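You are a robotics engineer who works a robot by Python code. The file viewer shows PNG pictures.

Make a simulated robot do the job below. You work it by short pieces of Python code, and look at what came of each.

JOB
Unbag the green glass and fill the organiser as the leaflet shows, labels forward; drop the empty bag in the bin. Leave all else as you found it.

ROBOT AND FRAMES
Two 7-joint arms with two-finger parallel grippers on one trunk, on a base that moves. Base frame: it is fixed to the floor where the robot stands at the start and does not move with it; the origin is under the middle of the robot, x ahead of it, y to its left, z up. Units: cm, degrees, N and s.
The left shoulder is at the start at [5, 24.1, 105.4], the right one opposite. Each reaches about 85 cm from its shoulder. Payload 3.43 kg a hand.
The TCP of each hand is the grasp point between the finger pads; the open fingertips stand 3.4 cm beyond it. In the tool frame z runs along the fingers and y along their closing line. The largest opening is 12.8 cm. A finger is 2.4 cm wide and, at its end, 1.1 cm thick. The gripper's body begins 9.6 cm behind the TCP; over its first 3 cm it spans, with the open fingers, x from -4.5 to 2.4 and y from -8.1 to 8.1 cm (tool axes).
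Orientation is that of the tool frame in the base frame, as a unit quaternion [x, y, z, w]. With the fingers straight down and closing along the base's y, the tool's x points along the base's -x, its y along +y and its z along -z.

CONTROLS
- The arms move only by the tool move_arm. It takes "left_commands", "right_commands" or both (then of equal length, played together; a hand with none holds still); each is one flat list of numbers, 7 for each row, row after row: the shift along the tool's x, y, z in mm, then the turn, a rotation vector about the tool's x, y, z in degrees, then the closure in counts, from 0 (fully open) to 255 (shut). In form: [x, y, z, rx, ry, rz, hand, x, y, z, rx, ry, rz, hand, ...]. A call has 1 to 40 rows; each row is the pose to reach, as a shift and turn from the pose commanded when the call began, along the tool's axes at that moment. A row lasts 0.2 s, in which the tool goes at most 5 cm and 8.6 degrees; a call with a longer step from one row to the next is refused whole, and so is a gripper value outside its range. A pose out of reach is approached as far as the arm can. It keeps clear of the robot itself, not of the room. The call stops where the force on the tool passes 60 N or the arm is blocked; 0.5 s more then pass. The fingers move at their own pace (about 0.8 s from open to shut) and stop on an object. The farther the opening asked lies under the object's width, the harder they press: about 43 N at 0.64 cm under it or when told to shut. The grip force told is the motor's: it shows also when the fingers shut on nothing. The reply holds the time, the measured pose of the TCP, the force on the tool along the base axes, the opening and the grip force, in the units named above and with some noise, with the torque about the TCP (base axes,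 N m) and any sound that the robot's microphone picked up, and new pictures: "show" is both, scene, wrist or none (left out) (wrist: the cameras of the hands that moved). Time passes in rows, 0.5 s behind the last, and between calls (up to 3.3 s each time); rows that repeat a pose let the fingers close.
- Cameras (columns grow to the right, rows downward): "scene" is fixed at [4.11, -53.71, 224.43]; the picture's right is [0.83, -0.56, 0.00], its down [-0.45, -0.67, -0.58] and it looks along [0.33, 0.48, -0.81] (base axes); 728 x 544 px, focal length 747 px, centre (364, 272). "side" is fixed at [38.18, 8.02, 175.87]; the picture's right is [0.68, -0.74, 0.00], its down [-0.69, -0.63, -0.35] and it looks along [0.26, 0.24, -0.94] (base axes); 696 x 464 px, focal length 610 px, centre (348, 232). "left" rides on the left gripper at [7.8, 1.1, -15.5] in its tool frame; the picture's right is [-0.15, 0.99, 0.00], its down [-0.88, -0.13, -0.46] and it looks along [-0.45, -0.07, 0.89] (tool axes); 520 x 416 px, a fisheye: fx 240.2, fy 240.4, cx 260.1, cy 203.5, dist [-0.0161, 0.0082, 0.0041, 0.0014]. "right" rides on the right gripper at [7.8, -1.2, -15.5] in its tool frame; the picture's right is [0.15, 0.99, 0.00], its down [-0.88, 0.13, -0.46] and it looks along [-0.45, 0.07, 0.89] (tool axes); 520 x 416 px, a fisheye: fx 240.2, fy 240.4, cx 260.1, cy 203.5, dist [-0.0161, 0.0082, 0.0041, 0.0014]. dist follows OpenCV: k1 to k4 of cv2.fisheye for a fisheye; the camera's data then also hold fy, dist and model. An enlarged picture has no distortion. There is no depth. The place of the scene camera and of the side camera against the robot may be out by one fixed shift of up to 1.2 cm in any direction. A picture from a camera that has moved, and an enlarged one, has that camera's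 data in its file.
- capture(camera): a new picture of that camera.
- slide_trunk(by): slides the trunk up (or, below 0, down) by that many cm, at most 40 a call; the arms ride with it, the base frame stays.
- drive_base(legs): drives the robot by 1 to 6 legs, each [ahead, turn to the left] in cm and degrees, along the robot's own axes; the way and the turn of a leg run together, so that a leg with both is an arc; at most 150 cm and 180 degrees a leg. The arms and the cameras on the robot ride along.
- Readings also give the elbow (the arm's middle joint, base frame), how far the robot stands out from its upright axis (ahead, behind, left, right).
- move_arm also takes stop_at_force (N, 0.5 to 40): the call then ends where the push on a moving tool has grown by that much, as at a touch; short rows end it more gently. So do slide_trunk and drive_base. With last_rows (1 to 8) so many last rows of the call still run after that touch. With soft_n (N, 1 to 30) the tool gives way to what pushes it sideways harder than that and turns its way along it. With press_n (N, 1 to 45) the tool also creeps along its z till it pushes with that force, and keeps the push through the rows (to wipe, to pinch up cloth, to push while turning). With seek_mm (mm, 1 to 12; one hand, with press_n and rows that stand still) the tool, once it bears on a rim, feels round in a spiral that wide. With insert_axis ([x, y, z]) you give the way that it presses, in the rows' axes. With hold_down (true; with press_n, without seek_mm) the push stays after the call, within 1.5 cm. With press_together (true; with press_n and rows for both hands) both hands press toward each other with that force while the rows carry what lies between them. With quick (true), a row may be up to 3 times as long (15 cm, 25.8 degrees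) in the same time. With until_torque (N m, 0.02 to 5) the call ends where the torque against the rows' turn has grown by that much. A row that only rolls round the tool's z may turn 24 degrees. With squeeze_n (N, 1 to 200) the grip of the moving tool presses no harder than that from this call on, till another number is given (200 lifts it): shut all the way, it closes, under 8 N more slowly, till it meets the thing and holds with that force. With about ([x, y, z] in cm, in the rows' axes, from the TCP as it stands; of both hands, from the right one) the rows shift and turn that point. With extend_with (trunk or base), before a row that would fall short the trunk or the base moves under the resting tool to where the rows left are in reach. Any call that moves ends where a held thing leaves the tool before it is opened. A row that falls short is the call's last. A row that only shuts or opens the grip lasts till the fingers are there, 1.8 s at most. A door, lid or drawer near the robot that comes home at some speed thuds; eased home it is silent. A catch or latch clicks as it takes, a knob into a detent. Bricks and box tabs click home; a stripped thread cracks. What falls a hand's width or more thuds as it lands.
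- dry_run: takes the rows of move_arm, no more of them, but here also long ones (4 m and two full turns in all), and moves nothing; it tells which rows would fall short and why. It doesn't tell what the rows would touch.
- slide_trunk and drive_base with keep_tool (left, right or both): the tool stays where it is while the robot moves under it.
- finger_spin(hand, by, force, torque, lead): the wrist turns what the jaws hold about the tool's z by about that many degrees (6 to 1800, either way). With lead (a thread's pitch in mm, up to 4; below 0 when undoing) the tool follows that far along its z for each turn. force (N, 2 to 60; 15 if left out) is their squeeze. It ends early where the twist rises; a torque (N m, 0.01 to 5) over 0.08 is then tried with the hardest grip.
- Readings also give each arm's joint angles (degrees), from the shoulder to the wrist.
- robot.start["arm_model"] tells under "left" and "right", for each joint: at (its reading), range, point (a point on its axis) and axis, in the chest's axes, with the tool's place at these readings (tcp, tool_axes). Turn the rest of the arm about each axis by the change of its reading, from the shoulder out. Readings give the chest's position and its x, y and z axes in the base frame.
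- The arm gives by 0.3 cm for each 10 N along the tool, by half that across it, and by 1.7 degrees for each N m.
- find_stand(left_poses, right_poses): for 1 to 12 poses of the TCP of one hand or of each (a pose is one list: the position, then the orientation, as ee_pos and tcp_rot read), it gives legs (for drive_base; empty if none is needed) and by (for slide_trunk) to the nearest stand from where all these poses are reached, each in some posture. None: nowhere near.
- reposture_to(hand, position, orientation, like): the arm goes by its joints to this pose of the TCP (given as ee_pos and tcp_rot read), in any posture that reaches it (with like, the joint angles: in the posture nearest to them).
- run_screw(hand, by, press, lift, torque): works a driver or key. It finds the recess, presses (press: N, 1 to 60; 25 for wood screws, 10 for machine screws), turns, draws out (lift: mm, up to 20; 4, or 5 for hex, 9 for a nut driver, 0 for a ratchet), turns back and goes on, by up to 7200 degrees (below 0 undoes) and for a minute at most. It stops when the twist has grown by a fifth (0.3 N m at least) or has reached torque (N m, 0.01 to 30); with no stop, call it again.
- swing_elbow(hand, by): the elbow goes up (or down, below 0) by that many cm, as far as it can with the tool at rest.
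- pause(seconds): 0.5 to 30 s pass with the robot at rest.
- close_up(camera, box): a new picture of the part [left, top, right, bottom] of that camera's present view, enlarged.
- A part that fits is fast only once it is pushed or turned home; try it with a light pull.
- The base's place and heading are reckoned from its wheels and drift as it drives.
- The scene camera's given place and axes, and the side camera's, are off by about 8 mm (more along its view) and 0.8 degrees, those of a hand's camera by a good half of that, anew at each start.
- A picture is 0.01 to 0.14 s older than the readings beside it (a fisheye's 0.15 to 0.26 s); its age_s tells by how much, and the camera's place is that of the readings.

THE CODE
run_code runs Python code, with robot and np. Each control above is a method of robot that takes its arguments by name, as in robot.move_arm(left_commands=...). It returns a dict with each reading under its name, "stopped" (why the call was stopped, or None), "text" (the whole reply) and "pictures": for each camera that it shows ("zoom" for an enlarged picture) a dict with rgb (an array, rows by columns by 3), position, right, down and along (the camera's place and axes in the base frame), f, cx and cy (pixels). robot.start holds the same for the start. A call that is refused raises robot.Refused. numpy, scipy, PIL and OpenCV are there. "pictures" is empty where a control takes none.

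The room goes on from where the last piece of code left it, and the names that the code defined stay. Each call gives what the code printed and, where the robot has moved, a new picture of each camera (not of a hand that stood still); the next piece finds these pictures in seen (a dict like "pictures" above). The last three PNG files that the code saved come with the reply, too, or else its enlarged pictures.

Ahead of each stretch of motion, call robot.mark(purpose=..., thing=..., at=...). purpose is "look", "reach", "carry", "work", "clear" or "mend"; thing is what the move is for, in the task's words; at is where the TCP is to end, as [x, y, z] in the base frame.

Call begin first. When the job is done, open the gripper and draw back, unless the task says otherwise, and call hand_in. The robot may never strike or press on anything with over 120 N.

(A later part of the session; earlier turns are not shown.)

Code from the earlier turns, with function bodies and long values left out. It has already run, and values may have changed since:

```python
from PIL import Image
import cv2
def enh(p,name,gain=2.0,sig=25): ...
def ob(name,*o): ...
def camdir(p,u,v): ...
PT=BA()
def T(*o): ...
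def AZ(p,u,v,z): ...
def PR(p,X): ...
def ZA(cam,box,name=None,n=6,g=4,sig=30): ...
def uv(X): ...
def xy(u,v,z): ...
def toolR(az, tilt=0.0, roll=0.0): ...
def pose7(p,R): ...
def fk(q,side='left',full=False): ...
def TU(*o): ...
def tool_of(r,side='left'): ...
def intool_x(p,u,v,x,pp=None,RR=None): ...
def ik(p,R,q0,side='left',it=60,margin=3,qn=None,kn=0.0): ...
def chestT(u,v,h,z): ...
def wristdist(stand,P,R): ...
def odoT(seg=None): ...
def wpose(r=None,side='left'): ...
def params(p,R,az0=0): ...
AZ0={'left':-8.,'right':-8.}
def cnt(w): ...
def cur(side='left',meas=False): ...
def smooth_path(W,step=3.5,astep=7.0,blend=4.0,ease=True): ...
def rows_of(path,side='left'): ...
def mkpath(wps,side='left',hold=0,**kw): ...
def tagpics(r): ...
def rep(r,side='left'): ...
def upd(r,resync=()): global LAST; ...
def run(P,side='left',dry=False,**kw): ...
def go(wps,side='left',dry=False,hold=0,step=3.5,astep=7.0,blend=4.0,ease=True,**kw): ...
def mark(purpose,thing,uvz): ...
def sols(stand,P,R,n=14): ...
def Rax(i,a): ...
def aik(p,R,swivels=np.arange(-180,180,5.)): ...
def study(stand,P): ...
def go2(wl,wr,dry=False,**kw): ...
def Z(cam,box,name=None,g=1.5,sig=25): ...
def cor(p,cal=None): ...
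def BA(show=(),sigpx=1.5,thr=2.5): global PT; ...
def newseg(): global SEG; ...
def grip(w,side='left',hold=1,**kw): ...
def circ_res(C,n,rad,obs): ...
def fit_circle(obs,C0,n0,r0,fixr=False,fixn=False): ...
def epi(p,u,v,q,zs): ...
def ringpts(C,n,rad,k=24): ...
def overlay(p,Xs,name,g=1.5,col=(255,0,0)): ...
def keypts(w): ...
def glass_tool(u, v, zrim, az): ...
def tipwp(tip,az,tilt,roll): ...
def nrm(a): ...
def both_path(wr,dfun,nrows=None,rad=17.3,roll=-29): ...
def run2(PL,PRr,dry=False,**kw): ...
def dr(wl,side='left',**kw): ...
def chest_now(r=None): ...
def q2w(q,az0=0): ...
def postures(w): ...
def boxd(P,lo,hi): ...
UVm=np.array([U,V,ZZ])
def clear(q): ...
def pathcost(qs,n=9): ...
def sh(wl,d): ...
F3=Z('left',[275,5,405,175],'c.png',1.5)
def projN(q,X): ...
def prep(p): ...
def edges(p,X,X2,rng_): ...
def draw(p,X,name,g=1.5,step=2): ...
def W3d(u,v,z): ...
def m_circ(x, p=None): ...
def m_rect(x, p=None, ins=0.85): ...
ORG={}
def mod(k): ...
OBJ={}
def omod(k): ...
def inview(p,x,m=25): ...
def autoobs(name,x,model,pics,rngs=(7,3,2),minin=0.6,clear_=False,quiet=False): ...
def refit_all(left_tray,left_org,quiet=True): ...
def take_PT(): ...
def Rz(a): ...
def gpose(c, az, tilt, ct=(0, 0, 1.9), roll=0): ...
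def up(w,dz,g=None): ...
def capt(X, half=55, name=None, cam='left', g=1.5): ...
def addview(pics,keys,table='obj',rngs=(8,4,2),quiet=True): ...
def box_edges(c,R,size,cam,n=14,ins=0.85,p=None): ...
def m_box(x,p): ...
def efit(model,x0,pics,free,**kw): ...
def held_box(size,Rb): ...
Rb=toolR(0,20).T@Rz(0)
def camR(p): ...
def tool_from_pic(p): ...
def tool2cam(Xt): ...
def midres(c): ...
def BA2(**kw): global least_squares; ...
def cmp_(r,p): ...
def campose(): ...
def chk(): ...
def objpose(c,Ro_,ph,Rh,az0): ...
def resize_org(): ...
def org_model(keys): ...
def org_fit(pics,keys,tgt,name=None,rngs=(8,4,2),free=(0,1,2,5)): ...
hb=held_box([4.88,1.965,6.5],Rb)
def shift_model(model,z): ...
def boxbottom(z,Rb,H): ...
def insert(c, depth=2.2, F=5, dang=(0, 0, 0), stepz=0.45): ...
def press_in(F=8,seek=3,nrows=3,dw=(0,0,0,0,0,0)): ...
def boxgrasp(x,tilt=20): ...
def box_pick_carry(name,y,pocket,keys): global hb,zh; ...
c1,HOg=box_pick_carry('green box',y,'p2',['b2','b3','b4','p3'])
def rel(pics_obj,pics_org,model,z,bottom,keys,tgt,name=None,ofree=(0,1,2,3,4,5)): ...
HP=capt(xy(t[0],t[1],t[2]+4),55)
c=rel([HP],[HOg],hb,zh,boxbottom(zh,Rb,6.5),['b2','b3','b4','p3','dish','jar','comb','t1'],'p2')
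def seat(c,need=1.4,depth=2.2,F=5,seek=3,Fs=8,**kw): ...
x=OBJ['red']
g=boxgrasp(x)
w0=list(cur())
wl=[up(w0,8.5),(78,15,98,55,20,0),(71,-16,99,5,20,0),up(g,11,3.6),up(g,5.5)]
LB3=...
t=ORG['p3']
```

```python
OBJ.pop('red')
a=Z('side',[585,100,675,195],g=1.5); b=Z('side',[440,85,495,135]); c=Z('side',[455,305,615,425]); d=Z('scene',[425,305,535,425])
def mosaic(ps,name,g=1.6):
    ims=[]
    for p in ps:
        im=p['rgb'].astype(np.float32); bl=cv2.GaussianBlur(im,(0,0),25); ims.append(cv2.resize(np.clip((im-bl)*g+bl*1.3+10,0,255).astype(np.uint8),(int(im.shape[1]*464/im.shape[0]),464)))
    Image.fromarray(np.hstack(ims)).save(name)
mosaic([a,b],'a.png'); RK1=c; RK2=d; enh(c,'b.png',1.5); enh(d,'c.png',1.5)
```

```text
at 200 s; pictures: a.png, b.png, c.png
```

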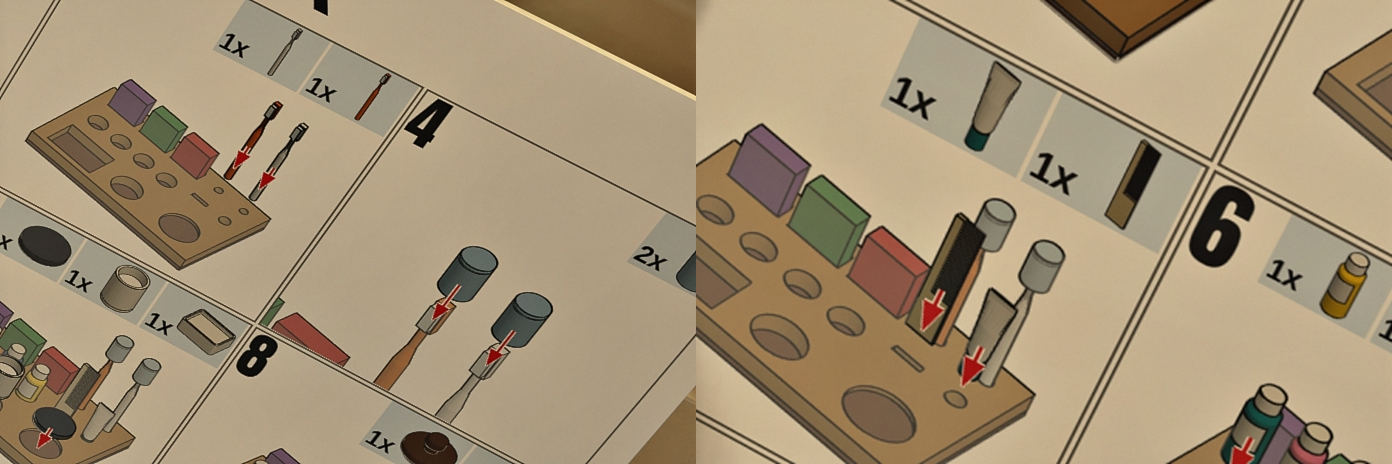

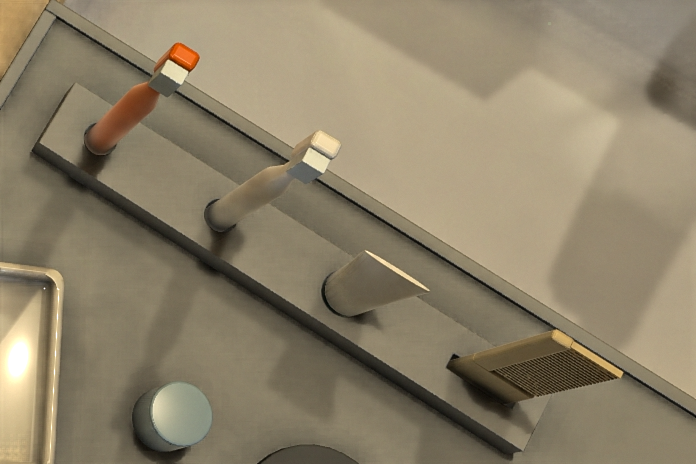

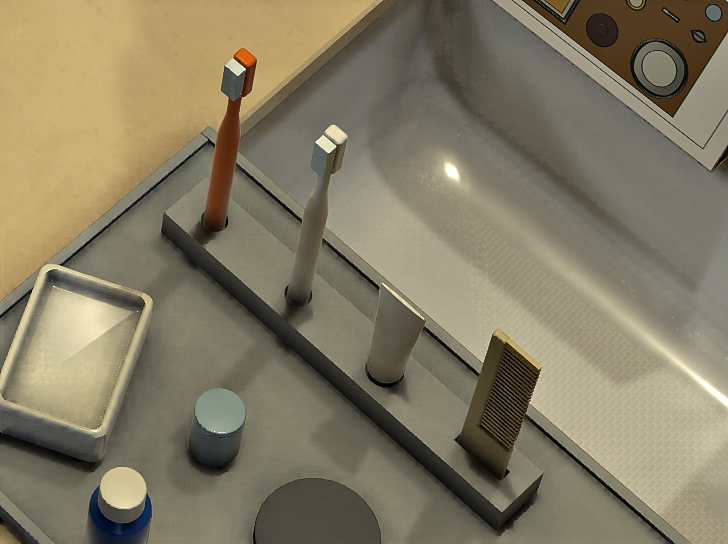

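```python
def cyl_sil(A,B,r1,r2,cam,n=20):
    ax=nrm(B-A); out=[];out2=[]; s=np.linspace(0,1,n)[:,None]
    w=cam-(A+B)/2; w=w-(w@ax)*ax; D=np.linalg.norm(w); w/=D; sd=np.cross(ax,w)
    k=(r1+r2)/2/D
    for sgn in(-1,1):
        e=k*w+sgn*np.sqrt(1-k*k)*sd; P=A+s*(B-A)+(r1+s*(r2-r1))*e; out.append(P); out2.append(P+0.01*nrm(P[-1]-P[0]))
    return np.vstack(out),np.vstack(out2)
def arc3(C,ax,r,cam,near=True,span=75,n=16):
    w=cam-C; w=nrm(w-(w@ax)*ax)*(1 if near else -1); sd=np.cross(ax,w); a=np.radians(np.linspace(-span,span,n))
    F=lambda a:C+r*(np.outer(np.cos(a),w)+np.outer(np.sin(a),sd)); return F(a),F(a+.01)
def cat(*ms): return np.vstack([m[0] for m in ms]),np.vstack([m[1] for m in ms])
def m_rod(za,zb):
    def m(x,p):  # u,v at z=80.5, lean u, lean v (per 10 cm), r low, r high
        f=lambda z:xy(x[0]+x[2]*(z-80.5)/10,x[1]+x[3]*(z-80.5)/10,z); return cyl_sil(f(za),f(zb),x[4],x[5],cor(p)['position'])
    return m
BR={}
for k,h in(('orange','h_or'),('white','h_wh')):
    x0=list(uv(PT[h])[:2])+[0,0,.52,.52]
    for za,zb in((81.3,84.5),(84.5,88),(81.3,88)):
        x,e,i=efit(m_rod(za,zb),x0,[RK2,RK1,F3,LB3],range(6),rngs=(7,4,2),prior=[.02,.02,.3,.3,.1,.1]); print(k,za,x.round(2),e,i)
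    BR[k]=x
print(uv(PT['h_or']),uv(PT['h_wh']))
print('top',TU((RK1,184,55),(RK2,246,53)),TU((RK1,326,141),(RK2,336,130)))
print('bristle top front',TU((RK1,171,75),(RK2,234,65)),'head bottom',uv(AZ(RK2,243,100,92.7)))
for z in (88,89,90,91,92,93): print(z,PR(RK2,xy(BR['orange'][0],BR['orange'][1],z)).round(),end=' ')
draw(RK2,np.vstack([m_rod(81.3,88)(BR[k],RK2)[0] for k in BR]),'a.png'); enh(LB3,'b.png',1.5)
```

```text
orange 81.3 [ 6.432e+01 -4.530e+00 -8.000e-02  4.000e-02  5.500e-01  4.800e-01] 0.46 0.74
orange 84.5 [ 6.434e+01 -4.530e+00 -5.000e-02  8.000e-02  5.000e-01  5.100e-01] 0.37 0.69
orange 81.3 [ 6.43e+01 -4.53e+00  1.00e-02  6.00e-02  5.10e-01  5.00e-01] 0.48 0.71
white 81.3 [ 64.44 -10.05  -0.07   0.1    0.54   0.47] 0.53 0.84
white 84.5 [ 64.49 -10.1   -0.08   0.19   0.51   0.54] 0.45 0.78
white 81.3 [ 6.440e+01 -1.008e+01  6.000e-02  1.500e-01  5.000e-01  5.300e-01] 0.46 0.71
[64.38 -4.47 80.42] [ 64.47 -10.01  80.42]
top (array([64.59, -4.39, 95.36]), [0.03, 0.03]) (array([64.73, -9.87, 95.28]), [0.01, 0.01])
bristle top front (array([63.8 , -4.39, 95.16]), [0.05, 0.05]) head bottom [64.09 -5.06 92.7 ]
88 [228. 143.] 89 [230. 132.] 90 [232. 121.] 91 [234. 109.] 92 [236.  98.] 93 [238.  86.]
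at 200 s; pictures: a.png, b.png
```

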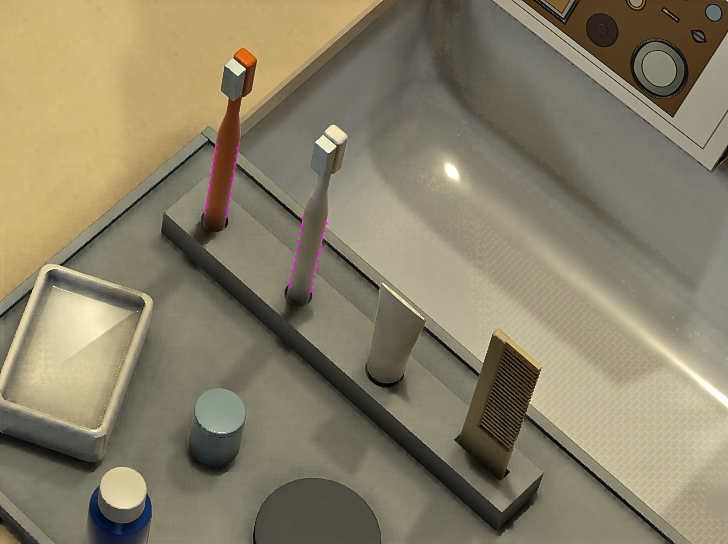

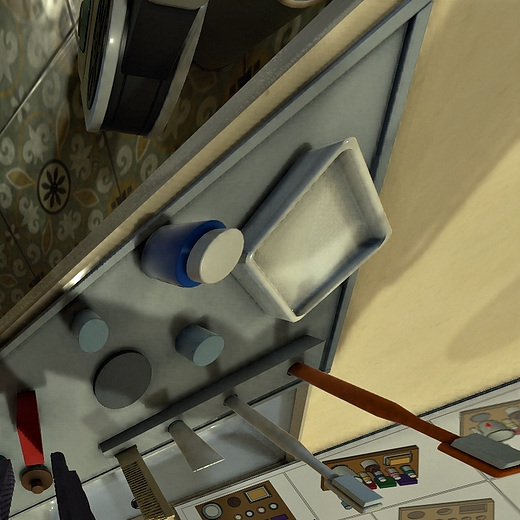

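```python
b=BR['orange']; g=[b[0]+0.05,b[1]+0.06,87.3,0,0,0]; w0=list(cur())
wl=[up(w0,8.5),(78,20,99,45,10,0),(70,1,102,5,0,0,cnt(3.2)),up(g,13.5),up(g,6.5)]
if dr(wl+[g],step=4,blend=3):
    mark('clear','red box',up(w0,8)); r=grip(3.4)
    mark('reach','orange toothbrush',g); r=go(wl,step=4,blend=3)
    H1=capt(xy(b[0],b[1],87),62); y,e,i=efit(m_rod(81.3,88),b,[H1],[1,3],rngs=(12,6,2.5),name='a.png'); print(y.round(2),e,i)
```

```text
22 every row is in reach
t 200.7 stop None pose [8.961e+01 3.866e+01 8.498e+01 8.985e+01 2.017e+01 5.000e-02] F [-1.1, 0.1, -0.2] M [-0.01, 0.02, -0.01] w 3.38 gf 0.0
   q [72.3, 89.0, -95.8, 67.7, 78.9, -74.3, 110.9] elbow [ 62.12  35.7  117.97] chest [23.14, -0.24, 118.91]
    ["left joints allow a turn about the tool's z of: [280.0, -60.0]", 'stops so far: 1']
t 205.2 stop None pose [64.51 -4.28 94.01  0.52  0.14 -0.34] F [0.6, -1.0, 0.5] M [0.0, -0.01, 0.0] w 3.18 gf 0.0
   q [79.4, 65.1, -81.4, 130.8, 86.0, -92.4, 103.5] elbow [ 69.62  25.41 116.56] chest [23.14, -0.24, 118.9]
    ["left joints allow a turn about the tool's z of: [270.0, -70.0]", 'stops so far: 1']
[ 6.43e+01 -4.50e+00  1.00e-02  2.00e-02  5.10e-01  5.00e-01] 0.36 0.6
at 205 s; pictures: scene, left, side, a.png
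```

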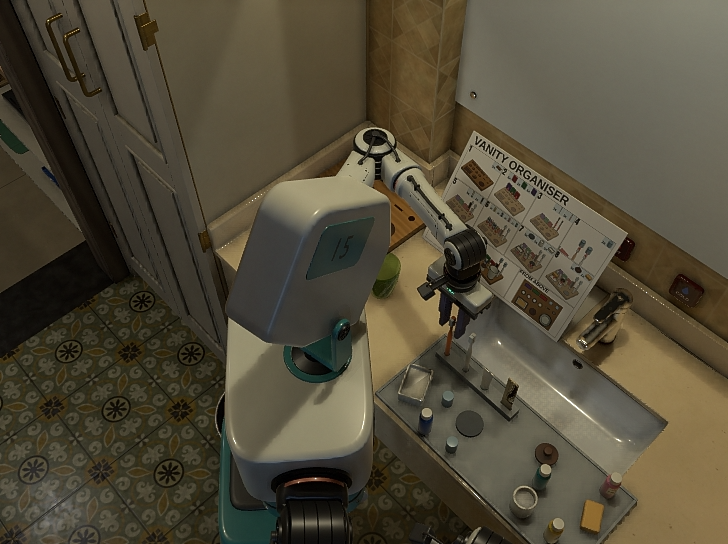

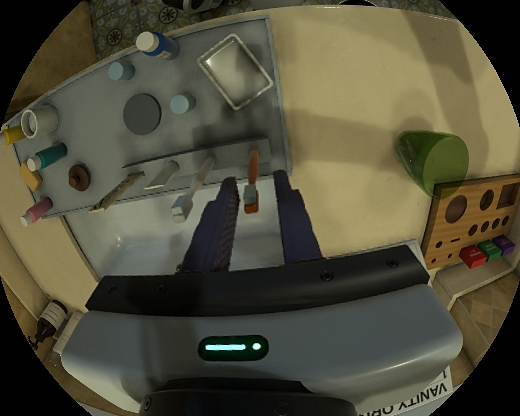

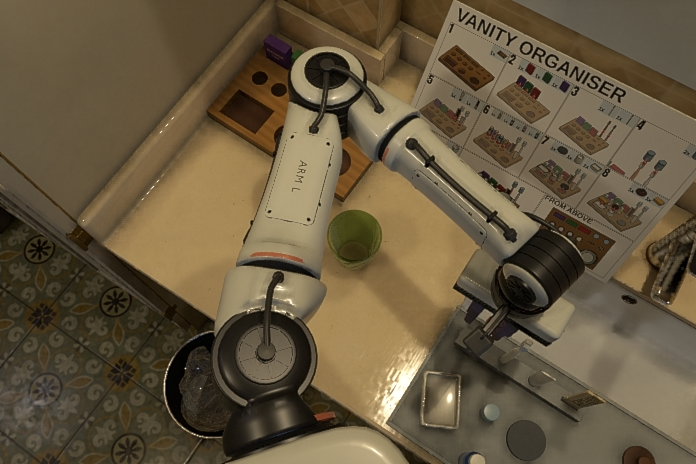

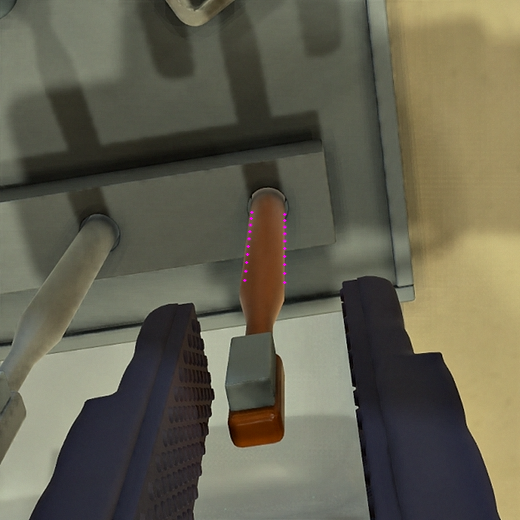

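```python
def aim(target):
    # command that brings the camera-measured tool pose onto target
    P_,R_=campose(); e=cur()-params(P_,R_,AZ0['left']); print('cmd-cam',e.round(2)); return list(np.array(target[:6])+0.7*e)
def brush_pick_carry(name,y,hole,via):
    g=aim([y[0]+0.05,y[1]+y[3]*0.7,87.3,0,0,0])
    r=go([g+[cnt(2.6)]],step=2.2); r=grip(0,squeeze_n=35)
    P_,R_=campose(); bot=R_.T@(xy(y[0],y[1]-0.15*y[3],78.85)-P_); bot[1]=0; print('bottom in tool',bot.round(2))
    t=ORG[hole]; hov=gpose((t[0],t[1],t[2]+0.9),0,0,ct=bot); g=list(cur())
    r=go([up(g,2.6)],step=1.3,ease=False)
    if r['stopped'] or abs(r['left_wrist_force'][2])>5: return
    wl=[up(g,7.5)]+via+[up(hov,4.5),hov]
    if not dr(wl,blend=3): return
    mark('carry',name,up(hov,-2.7)); r=go(wl,blend=3)
    return bot
bot=brush_pick_carry('orange toothbrush',y,'t1',[(76,7,95.5,0,0,0),(81,26,95.5,0,0,0)])
t=ORG['t1']; HP=capt(xy(t[0],t[1],t[2]+2),40,'a.png'); HO=Z('left',[150,15,370,200]); SP=capt(xy(t[0],t[1],t[2]+2.5),28,'b.png',cam='side')
```

```text
cmd-cam [-0.35 -0.17 -0.15 -0.38 -0.09  0.28]
t 207.4 stop None pose [ 6.446e+01 -4.460e+00  8.722e+01 -5.000e-02  1.000e-01  2.300e-01] F [-0.6, 0.1, 0.3] M [0.01, 0.0, -0.01] w 2.69 gf 0.0
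   q [73.3, 64.3, -88.9, 129.0, 75.4, -83.6, 103.2] elbow [ 69.74  25.54 114.33] chest [22.97, -0.16, 118.93]
    ["left joints allow a turn about the tool's z of: [270.0, -70.0]", 'stops so far: 1']
t 208.6 stop None pose [ 6.441e+01 -4.480e+00  8.727e+01 -5.000e-02  1.900e-01  4.700e-01] F [0.0, -1.1, -0.6] M [-0.11, -0.07, 0.01] w 1.0 gf 32.9
   q [73.3, 64.5, -88.8, 129.3, 75.3, -83.5, 103.3] elbow [ 69.37  25.16 114.47] chest [22.97, -0.18, 118.93]
    ["left joints allow a turn about the tool's z of: [270.0, -70.0]", 'stops so far: 1']
bottom in tool [0.1  0.   8.41]
t 209.3 stop None pose [64.37 -4.38 89.79  0.17  0.21  0.24] F [-0.3, -0.1, 0.0] M [0.04, 0.02, 0.02] w 1.0 gf 32.2
   q [76.0, 64.9, -86.2, 130.4, 79.4, -86.8, 103.3] elbow [ 69.29  25.31 115.32] chest [22.96, -0.16, 118.93]
    ["left joints allow a turn about the tool's z of: [270.0, -70.0]", 'stops so far: 1']
19 every row is in reach
t 213.5 stop None pose [89.99 33.59 89.85  0.52 -0.1  -0.24] F [-0.2, 0.6, -0.5] M [-0.01, 0.01, 0.02] w 1.0 gf 32.9
   q [70.5, 92.6, -82.6, 65.9, 95.7, -79.3, 10.9] elbow [ 60.97  37.16 118.71] chest [23.12, -0.19, 118.78]
    ["left joints allow a turn about the tool's z of: [180.0, -160.0]", 'stops so far: 1']
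at 213 s; pictures: scene, left, side, a.png, b.png
```

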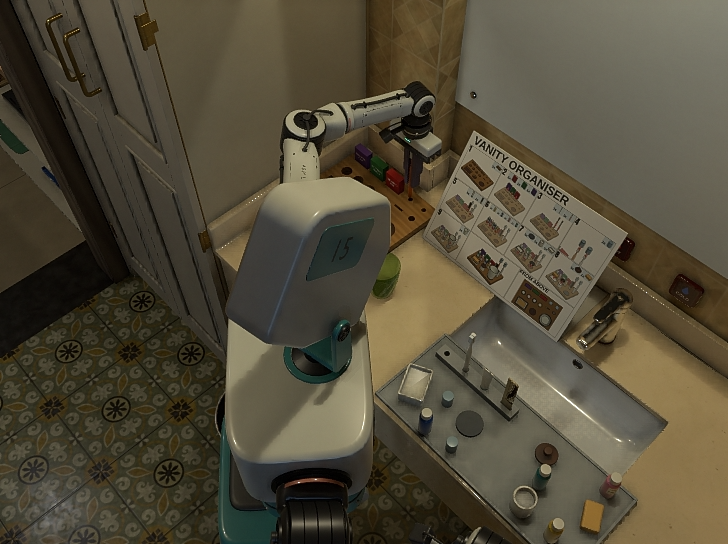

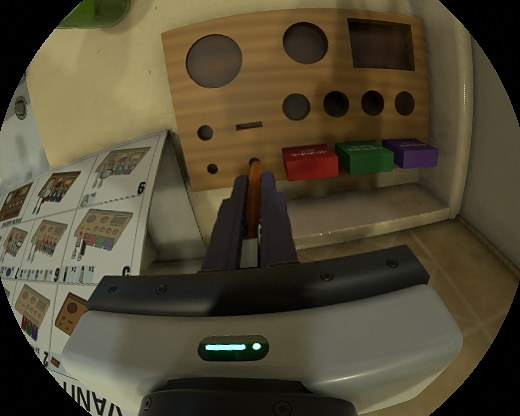

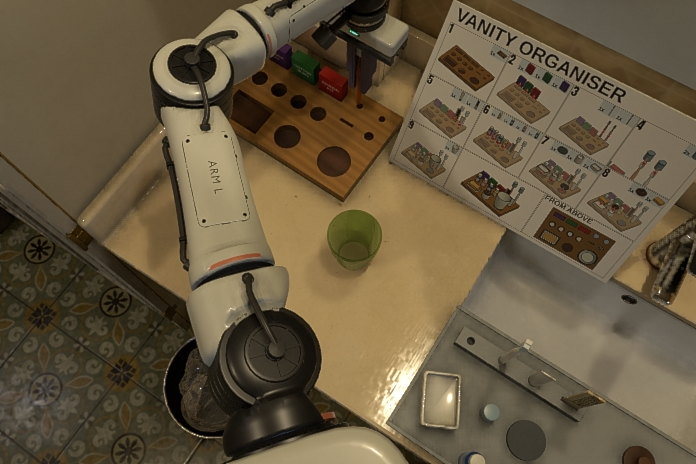

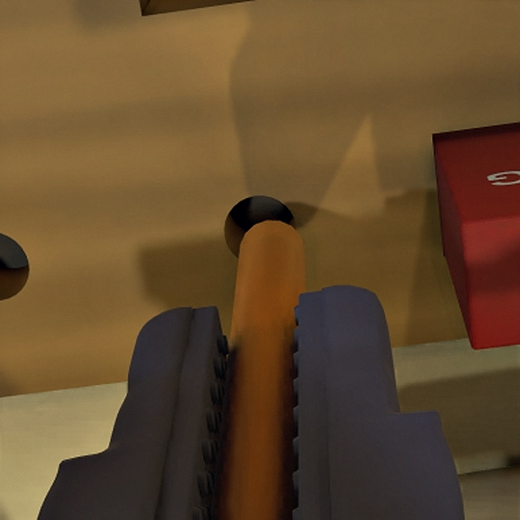

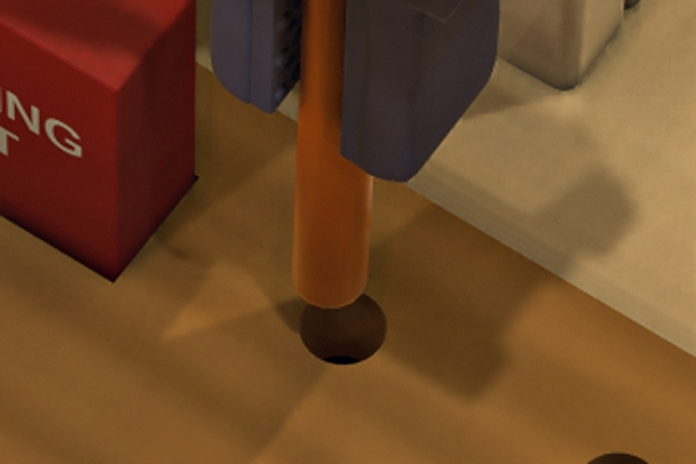

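```python
def m_end(r,L,rb=None):
    # lower end of an upright cylinder: u,v,z of the bottom centre, lean u, lean v
    def m(x,p):
        o=p.get('off',np.zeros(3)); C=xy(*(np.array(x[:3])+o)); ax=nrm(xy(x[3]/10,x[4]/10,1)); cam=cor(p)['position']
        return cat(cyl_sil(C+0.4*ax,C+L*ax,r,r,cam,14),arc3(C+0.04*ax,ax,r-0.03 if rb is None else rb,cam,n=22))
    return m
def org_off(pics,keys,tgt):
    m=org_model(keys); m.c=xy(*ORG[tgt][:3]); o,e,i=efit(m,np.zeros(6),pics,[0,1,5],rngs=(14,7,3,1.5),prior=[.05,.05,2]); return o[:3],e,i
def rel2(model,x0,tgt,keys,half=40,cams=('left','side'),free=(0,1,2),zup=1.5,wbox=(130,10,390,230),rngs=(14,7,3,2),name='a.png',prior=None):
    t=ORG[tgt]; pics=[]
    for cam in cams:
        if cam=='left': p=capt(xy(t[0],t[1],t[2]+zup),half); wide=[Z('left',list(wbox))]
        else: p=capt(xy(t[0],t[1],t[2]+zup),half*0.8 if cam=='side' else half*0.65,cam=cam); wide=[capt(xy(t[0]-2,t[1],t[2]),70,cam=cam)]
        p['off'],e,i=org_off(wide,keys,tgt); print(cam,'offset',p['off'].round(2),e,i); pics.append(p)
    x,e,i=efit(model,x0,pics,list(free),rngs=rngs,prior=prior)
    c=t[:3]-x[:3]; print('end',x.round(2),e,i,'=> correction',c.round(2))
    ims=[]
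    for p in pics:
        tt_=t.copy(); tt_[:3]+=p['off']; draw(p,np.vstack([model(x,p)[0],mod(tgt)(tt_)[0]]),'tmp.png'); im=np.array(Image.open('tmp.png')); ims.append(cv2.resize(im,(int(im.shape[1]*400/im.shape[0]),400)))
    import os; os.remove('tmp.png'); Image.fromarray(np.hstack(ims)).save(name)
    return c,x
def held_uvz(pt):
    P_,R_=campose(); return list((P_+R_@np.array(pt))@UVm.T)
c,x=rel2(m_end(0.51,2.6),held_uvz(bot)+[0,0],'t1',['t2','tube','comb','b4'],cams=('left','side','scene'))
```

```text
left offset [ 0.01 -0.05  0.  ] 0.2 1.0
side offset [0.02 0.02 0.  ] 0.26 1.0
scene offset [0.01 0.   0.  ] 0.24 0.86
end [89.68 33.69 81.5   0.    0.  ] 0.57 0.65 => correction [ 0.08 -0.2  -1.1 ]
at 213 s; pictures: a.png
```

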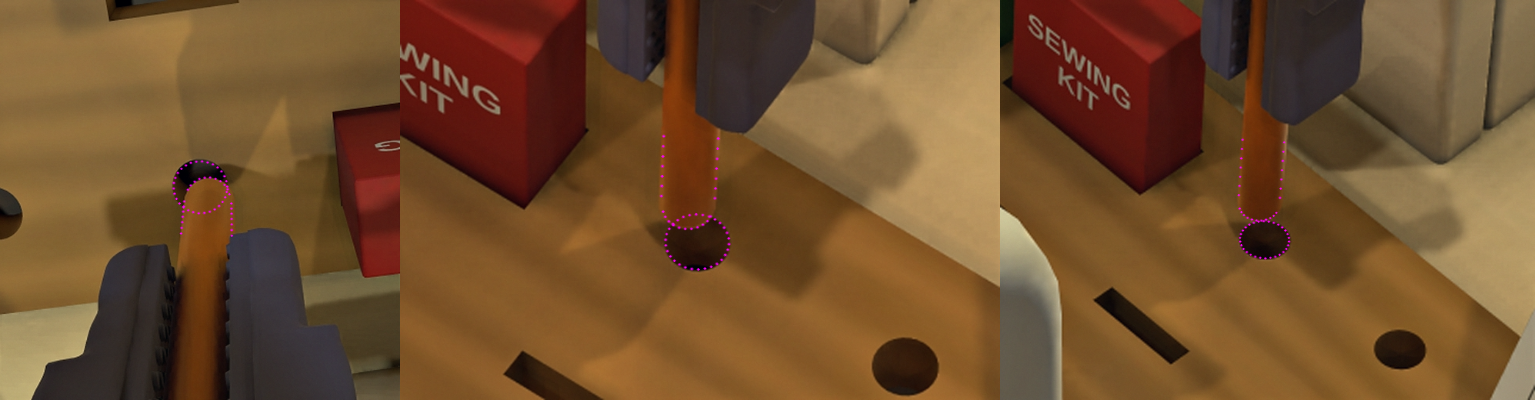

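```python
d=seat(c,F=4,Fs=6,depth=2.3)
a=capt(xy(t[0],t[1],t[2]+2),28,'a.png',cam='side')
```

```text
resync; dev 2.36 cm 0.5 deg
t 215.0 stop stopped in row 5 (left hand): the force on the tool changed by as much as was asked; the commanded pose now lies on the row's line, as far along as the tool got pose [90.   33.65 88.64  0.52 -0.11 -0.13] F [-0.2, 0.0, 0.7] M [0.0, 0.01, 0.01] w 1.0 gf 32.9
   q [69.3, 92.2, -83.5, 65.4, 96.6, -77.5, 10.6] elbow [ 61.27  36.89 118.35] chest [23.11, -0.2, 118.78]
    ["left joints allow a turn about the tool's z of: [180.0, -160.0]", 'stops so far: 1', "stopped in row 5 (left hand): the force on the tool changed by as much as was asked; the commanded pose now lies on the row's line, as far along as the tool got"]
below the rim by 0.08
resync; dev 1.69 cm 0.2 deg
t 219.3 stop stopped in row 3 (left hand): it sank and bears again, or is held from two sides; the commanded pose is now the measured one pose [ 8.994e+01  3.350e+01  8.708e+01  5.200e-01  2.000e-02 -2.300e-01] F [-0.5, -0.1, 1.8] M [0.02, 0.04, 0.03] w 1.0 gf 32.4
   q [67.2, 91.3, -84.8, 64.8, 98.0, -74.3, 10.6] elbow [ 61.41  36.46 118.26] chest [23.1, -0.2, 118.77]
    ["left joints allow a turn about the tool's z of: [180.0, -160.0]", 'the left tool went since the first touch: [-0.02, -0.14, -1.79]', 'stops so far: 1', 'stopped in row 3 (left hand): it sank and bears again, or is held from two sides; the commanded pose is now the measured one']
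sank 1.83
depth 1.92
at 219 s; pictures: scene, left, side, a.png
```

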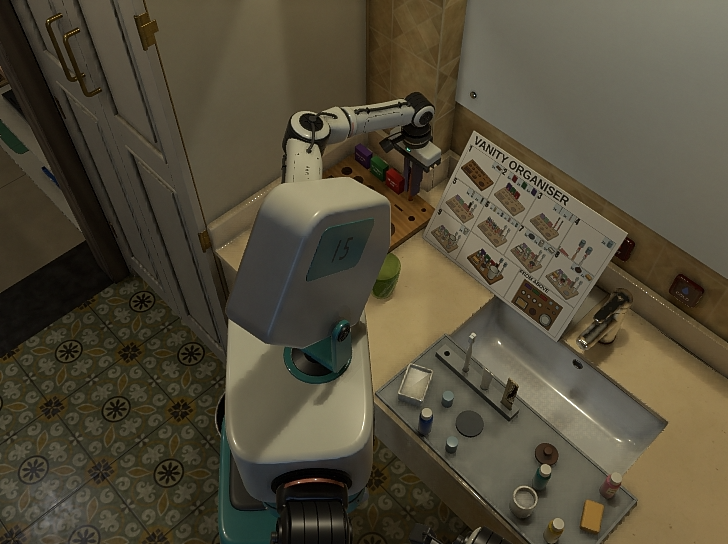

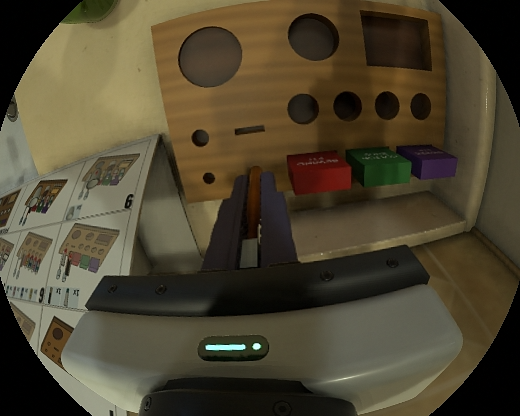

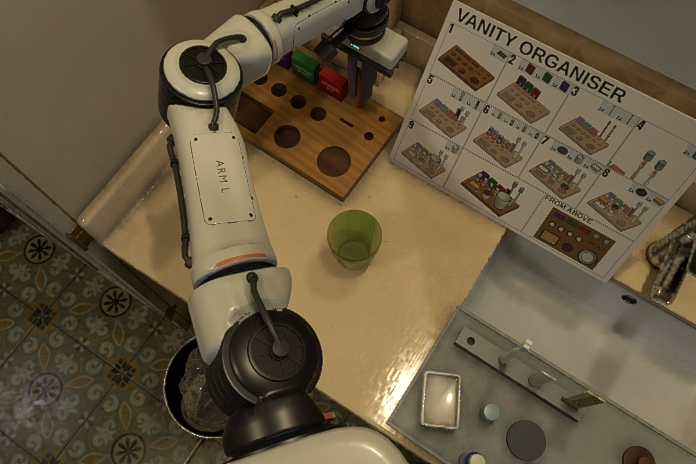

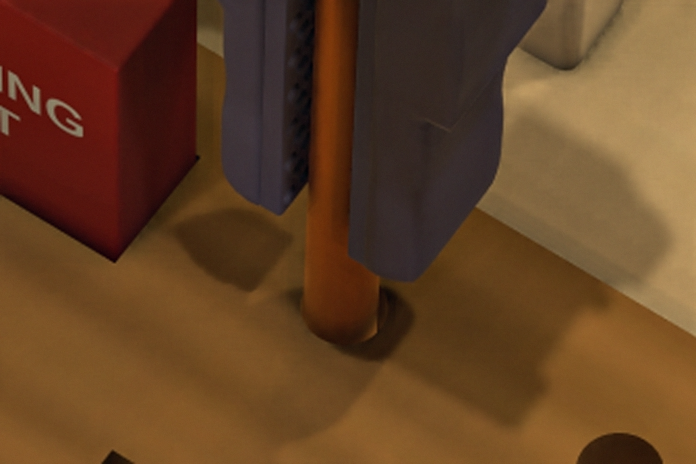

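```python
b=BR['white']; g=[b[0]+0.05,b[1]+0.1,87.3,0,0,0]; w0=list(cur())
wl=[[w0[0]-4,w0[1],w0[2]+3.5]+w0[3:],(78,20,97,0,0,0),(67,-4,101.5,0,0,0,cnt(3.2)),up(g,13.5),up(g,6.5)]
if dr(wl+[g],step=4,blend=2.5):
    mark('clear','orange toothbrush',wl[0]); r=grip(2.6,hold=2)
    mark('reach','white toothbrush',g); r=go(wl,step=4,blend=2.5)
    H1=capt(xy(b[0],b[1],87),62); y,e,i=efit(m_rod(81.3,88),b,[H1],[1,3],rngs=(12,6,2.5),name='a.png'); print(y.round(2),e,i)
    a=capt(xy(t[0],t[1],87),60,'b.png',cam='scene')
```

```text
20 every row is in reach
t 220.3 stop None pose [ 8.991e+01  3.339e+01  8.695e+01  5.200e-01  2.000e-02 -2.300e-01] F [0.8, -1.0, -0.3] M [0.02, 0.02, -0.03] w 2.59 gf 0.0
   q [67.1, 91.3, -84.9, 64.9, 98.0, -74.2, 10.6] elbow [ 61.41  36.46 118.26] chest [23.12, -0.19, 118.78]
    ["left joints allow a turn about the tool's z of: [180.0, -160.0]", 'stops so far: 1']
t 224.3 stop None pose [ 6.462e+01 -1.011e+01  9.353e+01 -1.700e-01  1.000e-02 -1.200e-01] F [0.7, 0.2, 0.1] M [0.0, 0.02, -0.01] w 3.15 gf 0.0
   q [73.1, 52.0, -73.6, 122.8, 82.9, -98.2, 106.3] elbow [ 71.42  19.17 113.32] chest [23.12, -0.2, 118.79]
    ["left joints allow a turn about the tool's z of: [280.0, -60.0]", 'stops so far: 1']
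[ 6.440e+01 -1.034e+01  6.000e-02  8.000e-02  5.000e-01  5.300e-01] 0.32 0.57
at 224 s; pictures: scene, left, side, a.png, b.png
```

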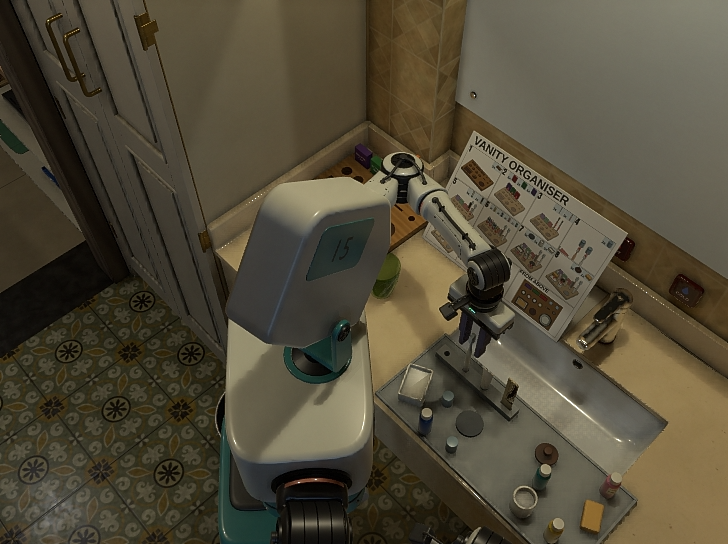

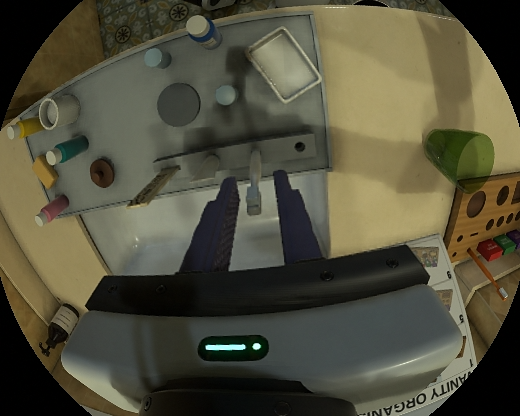

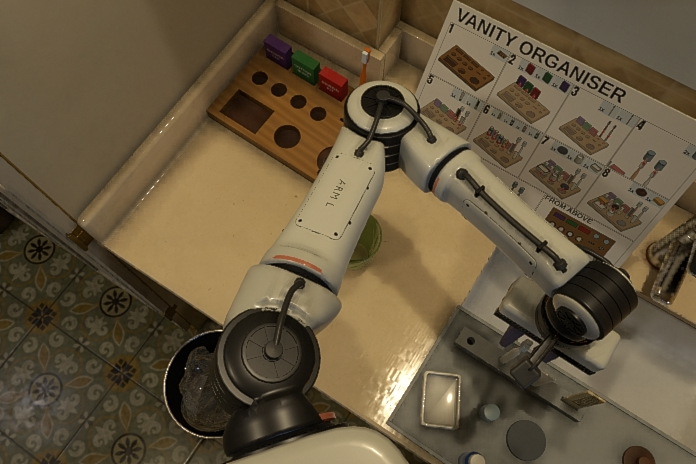

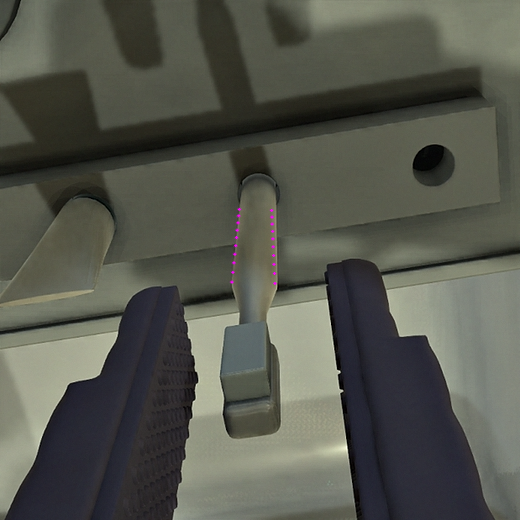

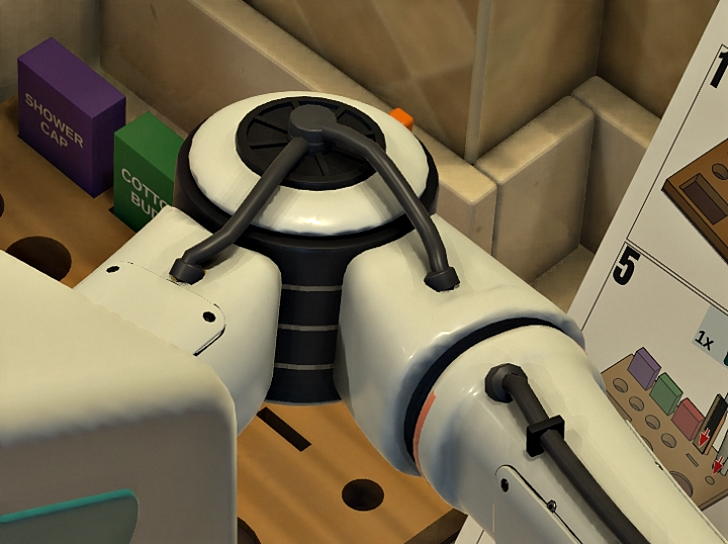

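```python
def aim(target):
    P_,R_=campose(); e=cur()-params(P_,R_,AZ0['left']); print('cmd-cam',e.round(2)); return list(np.array(target[:6])+e*[1,1,0.7,0.7,0.7,0.7])
def brush_pick_carry(name,y,hole,via):
    g=aim([y[0]+0.05,y[1]+y[3]*0.7,87.3,0,0,0])
    r=go([g+[cnt(2.6)]],step=2.2); r=grip(0,squeeze_n=35)
    bot=np.array([0.05,0,8.45])
    t=ORG[hole]; hov=gpose((t[0],t[1],t[2]+0.6),0,0,ct=bot); g=list(cur())
    wl=[up(g,7.5)]+via+[up(hov,4.5),hov]
    if not dr(wl,blend=3): return
    mark('carry',name,up(hov,-2.4)); r=go(wl,blend=3,step=3)
    return bot
bot=brush_pick_carry('white toothbrush',y,'t2',[(75,3,95.5,0,0,0),(80,23,95.5,0,0,0)])
t=ORG['t2']
c,x=rel2(m_end(0.51,2.6),held_uvz(bot)+[0,0],'t2',['tube','comb','b4','glass'],cams=('left','side','scene'),wbox=(150,10,400,230))
```

```text
cmd-cam [-0.05  0.17  0.26  0.18  0.12  0.11]
t 225.7 stop None pose [ 64.47 -10.21  87.32   0.17   0.13  -0.22] F [1.0, 0.6, -0.3] M [0.0, 0.0, 0.0] w 2.67 gf 0.1
   q [65.9, 51.6, -77.8, 120.9, 73.7, -91.7, 105.4] elbow [ 70.73  19.42 110.53] chest [23.11, -0.19, 118.79]
    ["left joints allow a turn about the tool's z of: [280.0, -70.0]", 'stops so far: 1']
t 226.7 stop None pose [ 6.445e+01 -1.020e+01  8.732e+01  1.700e-01  2.000e-02 -2.300e-01] F [0.1, 0.4, -0.2] M [0.01, 0.0, -0.03] w 0.97 gf 32.6
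   q [65.9, 51.6, -77.8, 121.0, 73.7, -91.8, 105.4] elbow [ 70.73  19.42 110.53] chest [23.11, -0.19, 118.79]
    ["left joints allow a turn about the tool's z of: [280.0, -70.0]", 'stops so far: 1']
20 every row is in reach
t 231.8 stop None pose [ 8.979e+01  2.860e+01  8.926e+01  1.700e-01  2.000e-02 -2.300e-01] F [-0.1, -0.3, 0.7] M [-0.03, 0.0, -0.01] w 0.97 gf 33.0
   q [61.4, 91.0, -72.9, 72.8, 93.7, -79.1, 19.3] elbow [ 61.45  36.35 118.15] chest [23.03, -0.18, 118.62]
    ["left joints allow a turn about the tool's z of: [190.0, -150.0]", 'stops so far: 1']
left offset [ 0.05 -0.09  0.  ] 0.26 1.0
side offset [0.02 0.02 0.  ] 0.25 0.95
scene offset [0.01 0.   0.  ] 0.23 0.7
end [89.58 28.7  80.92  0.    0.  ] 0.51 0.59 => correction [ 0.17 -0.01 -0.52]
at 232 s; pictures: scene, left, side, a.png
```

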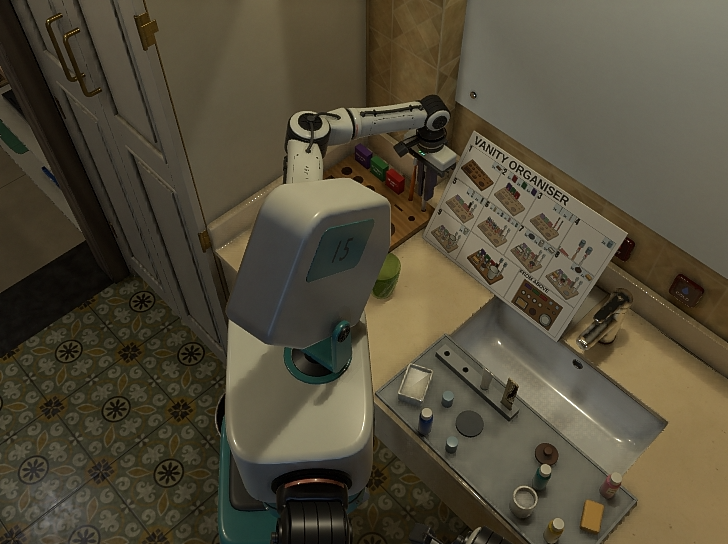

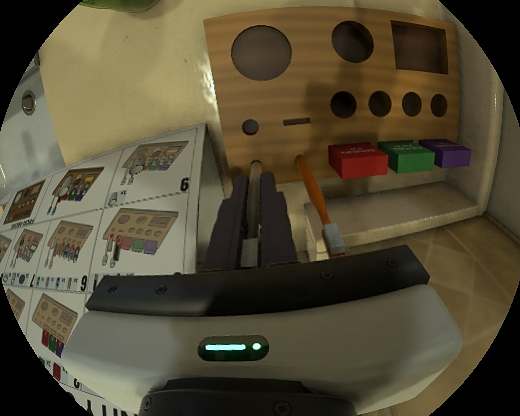

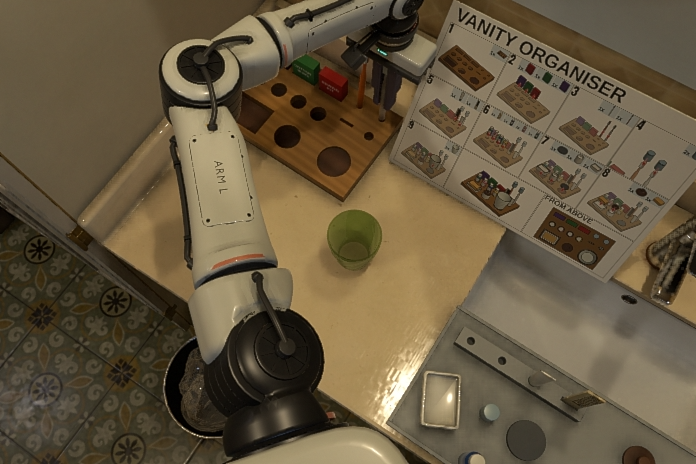

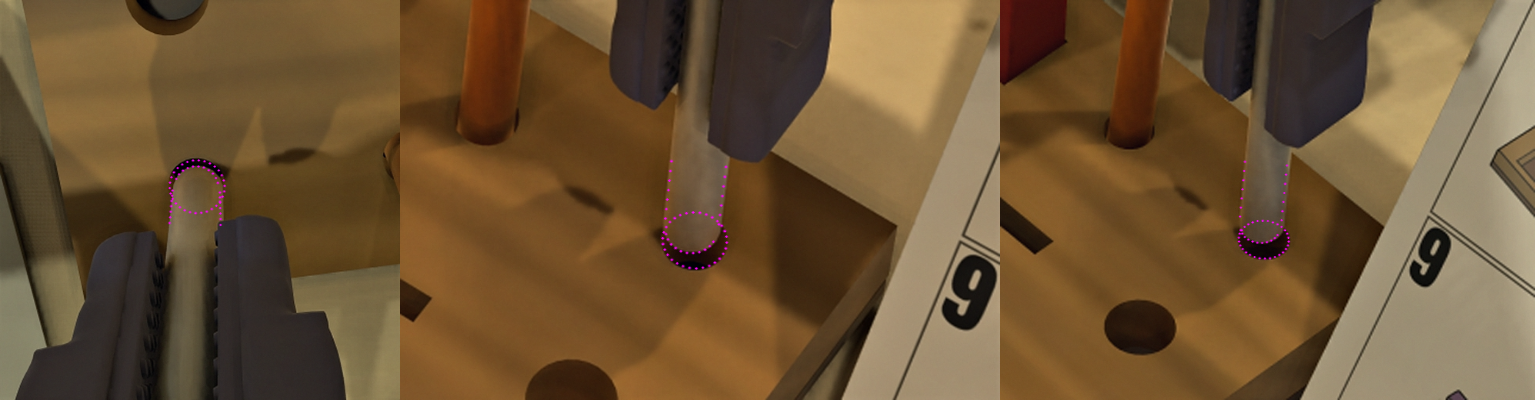

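```python
d=seat(np.array([0.13,-0.02,c[2]]),F=4,Fs=6,depth=2.3)
a=capt(xy(t[0],t[1],t[2]+2),28,'a.png',cam='side')
```

```text
resync; dev 0.48 cm 0.3 deg
t 234.2 stop stopped in row 9 (left hand): the force on the tool changed by as much as was asked; the commanded pose now lies on the row's line, as far along as the tool got pose [ 8.992e+01  2.862e+01  8.711e+01  1.700e-01  2.000e-02 -2.300e-01] F [0.0, -0.2, 0.7] M [0.01, 0.04, 0.0] w 0.97 gf 33.1
   q [59.2, 89.8, -74.3, 71.3, 94.7, -75.6, 18.8] elbow [ 62.06  36.02 118.12] chest [23.03, -0.19, 118.61]
    ["left joints allow a turn about the tool's z of: [190.0, -150.0]", 'stops so far: 1', "stopped in row 9 (left hand): the force on the tool changed by as much as was asked; the commanded pose now lies on the row's line, as far along as the tool got"]
below the rim by 1.70
depth 1.70
at 234 s; pictures: scene, left, side, a.png
```

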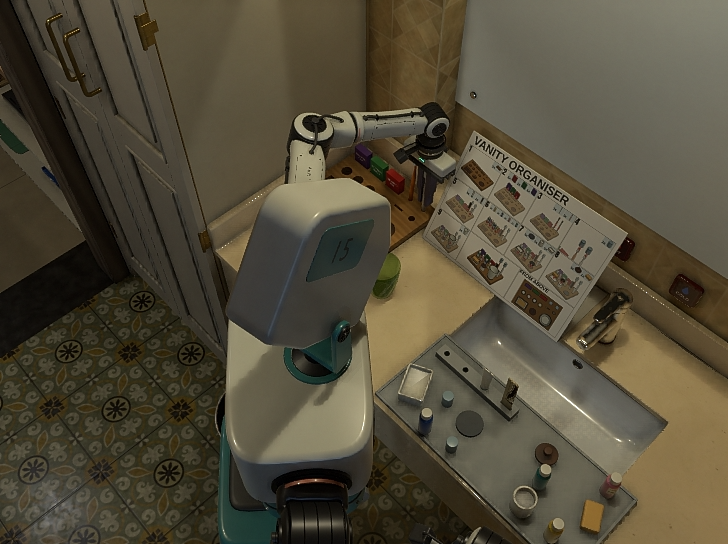

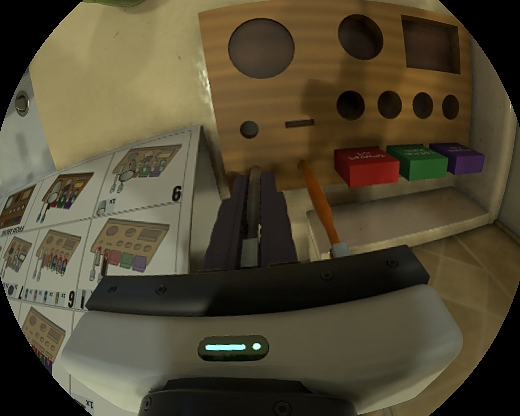

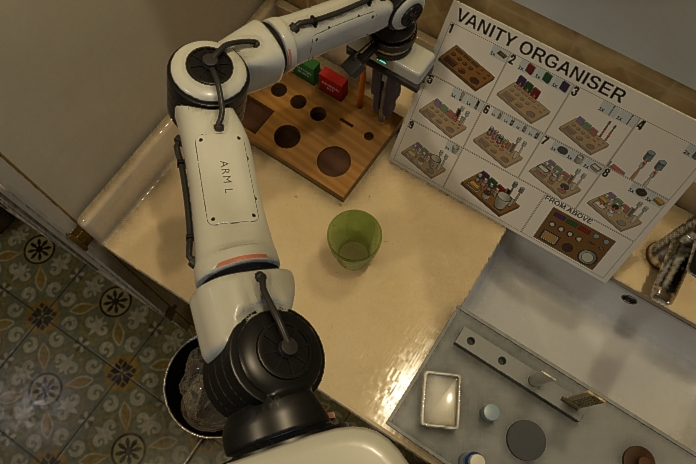

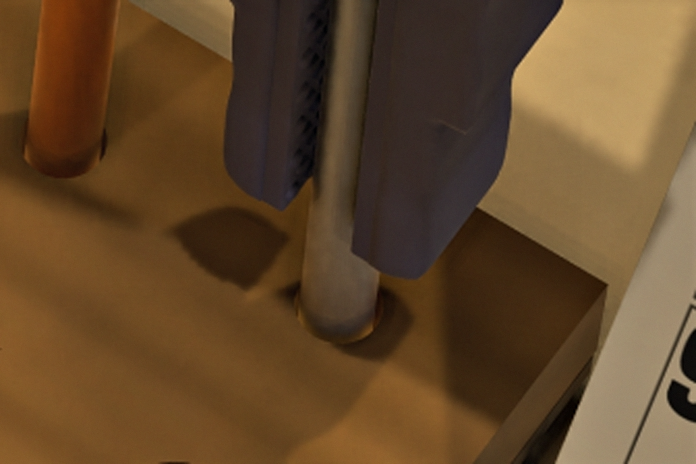

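```python
print(cur('left'))
print(ORG); print(OBJ)
```

```text
[ 8.99712430e+01  2.86601671e+01  8.70778850e+01  1.56652972e-01
  2.81604782e-02 -4.93440777e-02]
{'b1': array([84.22286195, 51.90196258, 80.39843933,  1.47279541]), 'b2': array([84.20463832, 47.5066255 , 80.39865654,  1.47350558]), 'b3': array([84.18386565, 43.10925455, 80.39906493,  1.47542721]), 'b4': array([84.15747359, 38.70454222, 80.399963  ,  1.47707208]), 't1': array([89.75867326, 33.48642932, 80.3989378 ,  0.61178313]), 't2': array([89.74590357, 28.68728693, 80.39895096,  0.61300406]), 'tube': array([85.53949005, 28.71075147, 80.39893895,  0.85569007]), 'jar': array([77.27277585, 40.54854385, 80.3988712 ,  2.37761448]), 'glass': array([77.94035993, 30.95247892, 80.39892898,  2.97792175]), 'p1': array([89.60663095, 51.16293289, 80.39895565, 89.82708349,  5.05996722,
        2.17019457]), 'p2': array([89.59265833, 45.17478009, 80.39887562, 89.81201128,  5.06560811,
        2.17332144]), 'p3': array([89.57483855, 39.1813465 , 80.39890729, 89.82030202,  5.06543432,
        2.17526261]), 'dish': array([77.31603532, 49.54037113, 80.39783444, 89.75918985,  8.16584874,
        5.77115214]), 'comb': array([85.55684853, 33.50751647, 80.39896117, 89.8229307 ,  2.76156064,
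        0.60506838])}
{'yel': array([ 51.2894013 , -45.13150964,  86.43497397,   1.02638153]), 'pink': array([ 66.30314305, -46.89279936,  86.43456438,   1.01512357]), 'teal': array([ 57.5577222 , -36.86467235,  86.43486952,   1.0272138 ]), 'blue': array([ 48.88791114, -13.27698205,  86.43395775,   1.021675  ]), 'cap1': array([ 56.60603943, -12.26050037,  82.15017552,   1.15686614]), 'jar': array([ 51.44690214, -37.5819671 ,  83.93438958,   2.2829241 ]), 'cap2': array([ 49.88972084, -19.99437652,  82.14994503,   1.14803505]), 'coaster': array([ 56.48861652, -18.94968065,  79.63031134,   2.89142922])}
at 234 s; pictures: none, as the robot has not moved
```

```python
pS=Z('scene',[0,0,728,544],'a.png',1.0)
pT=capt(xy(57,-26,82),95,'b.png',cam='scene')
pO=capt(xy(82,40,85),100,'c.png',cam='side')
```

```text
at 234 s; pictures: a.png, b.png, c.png
```

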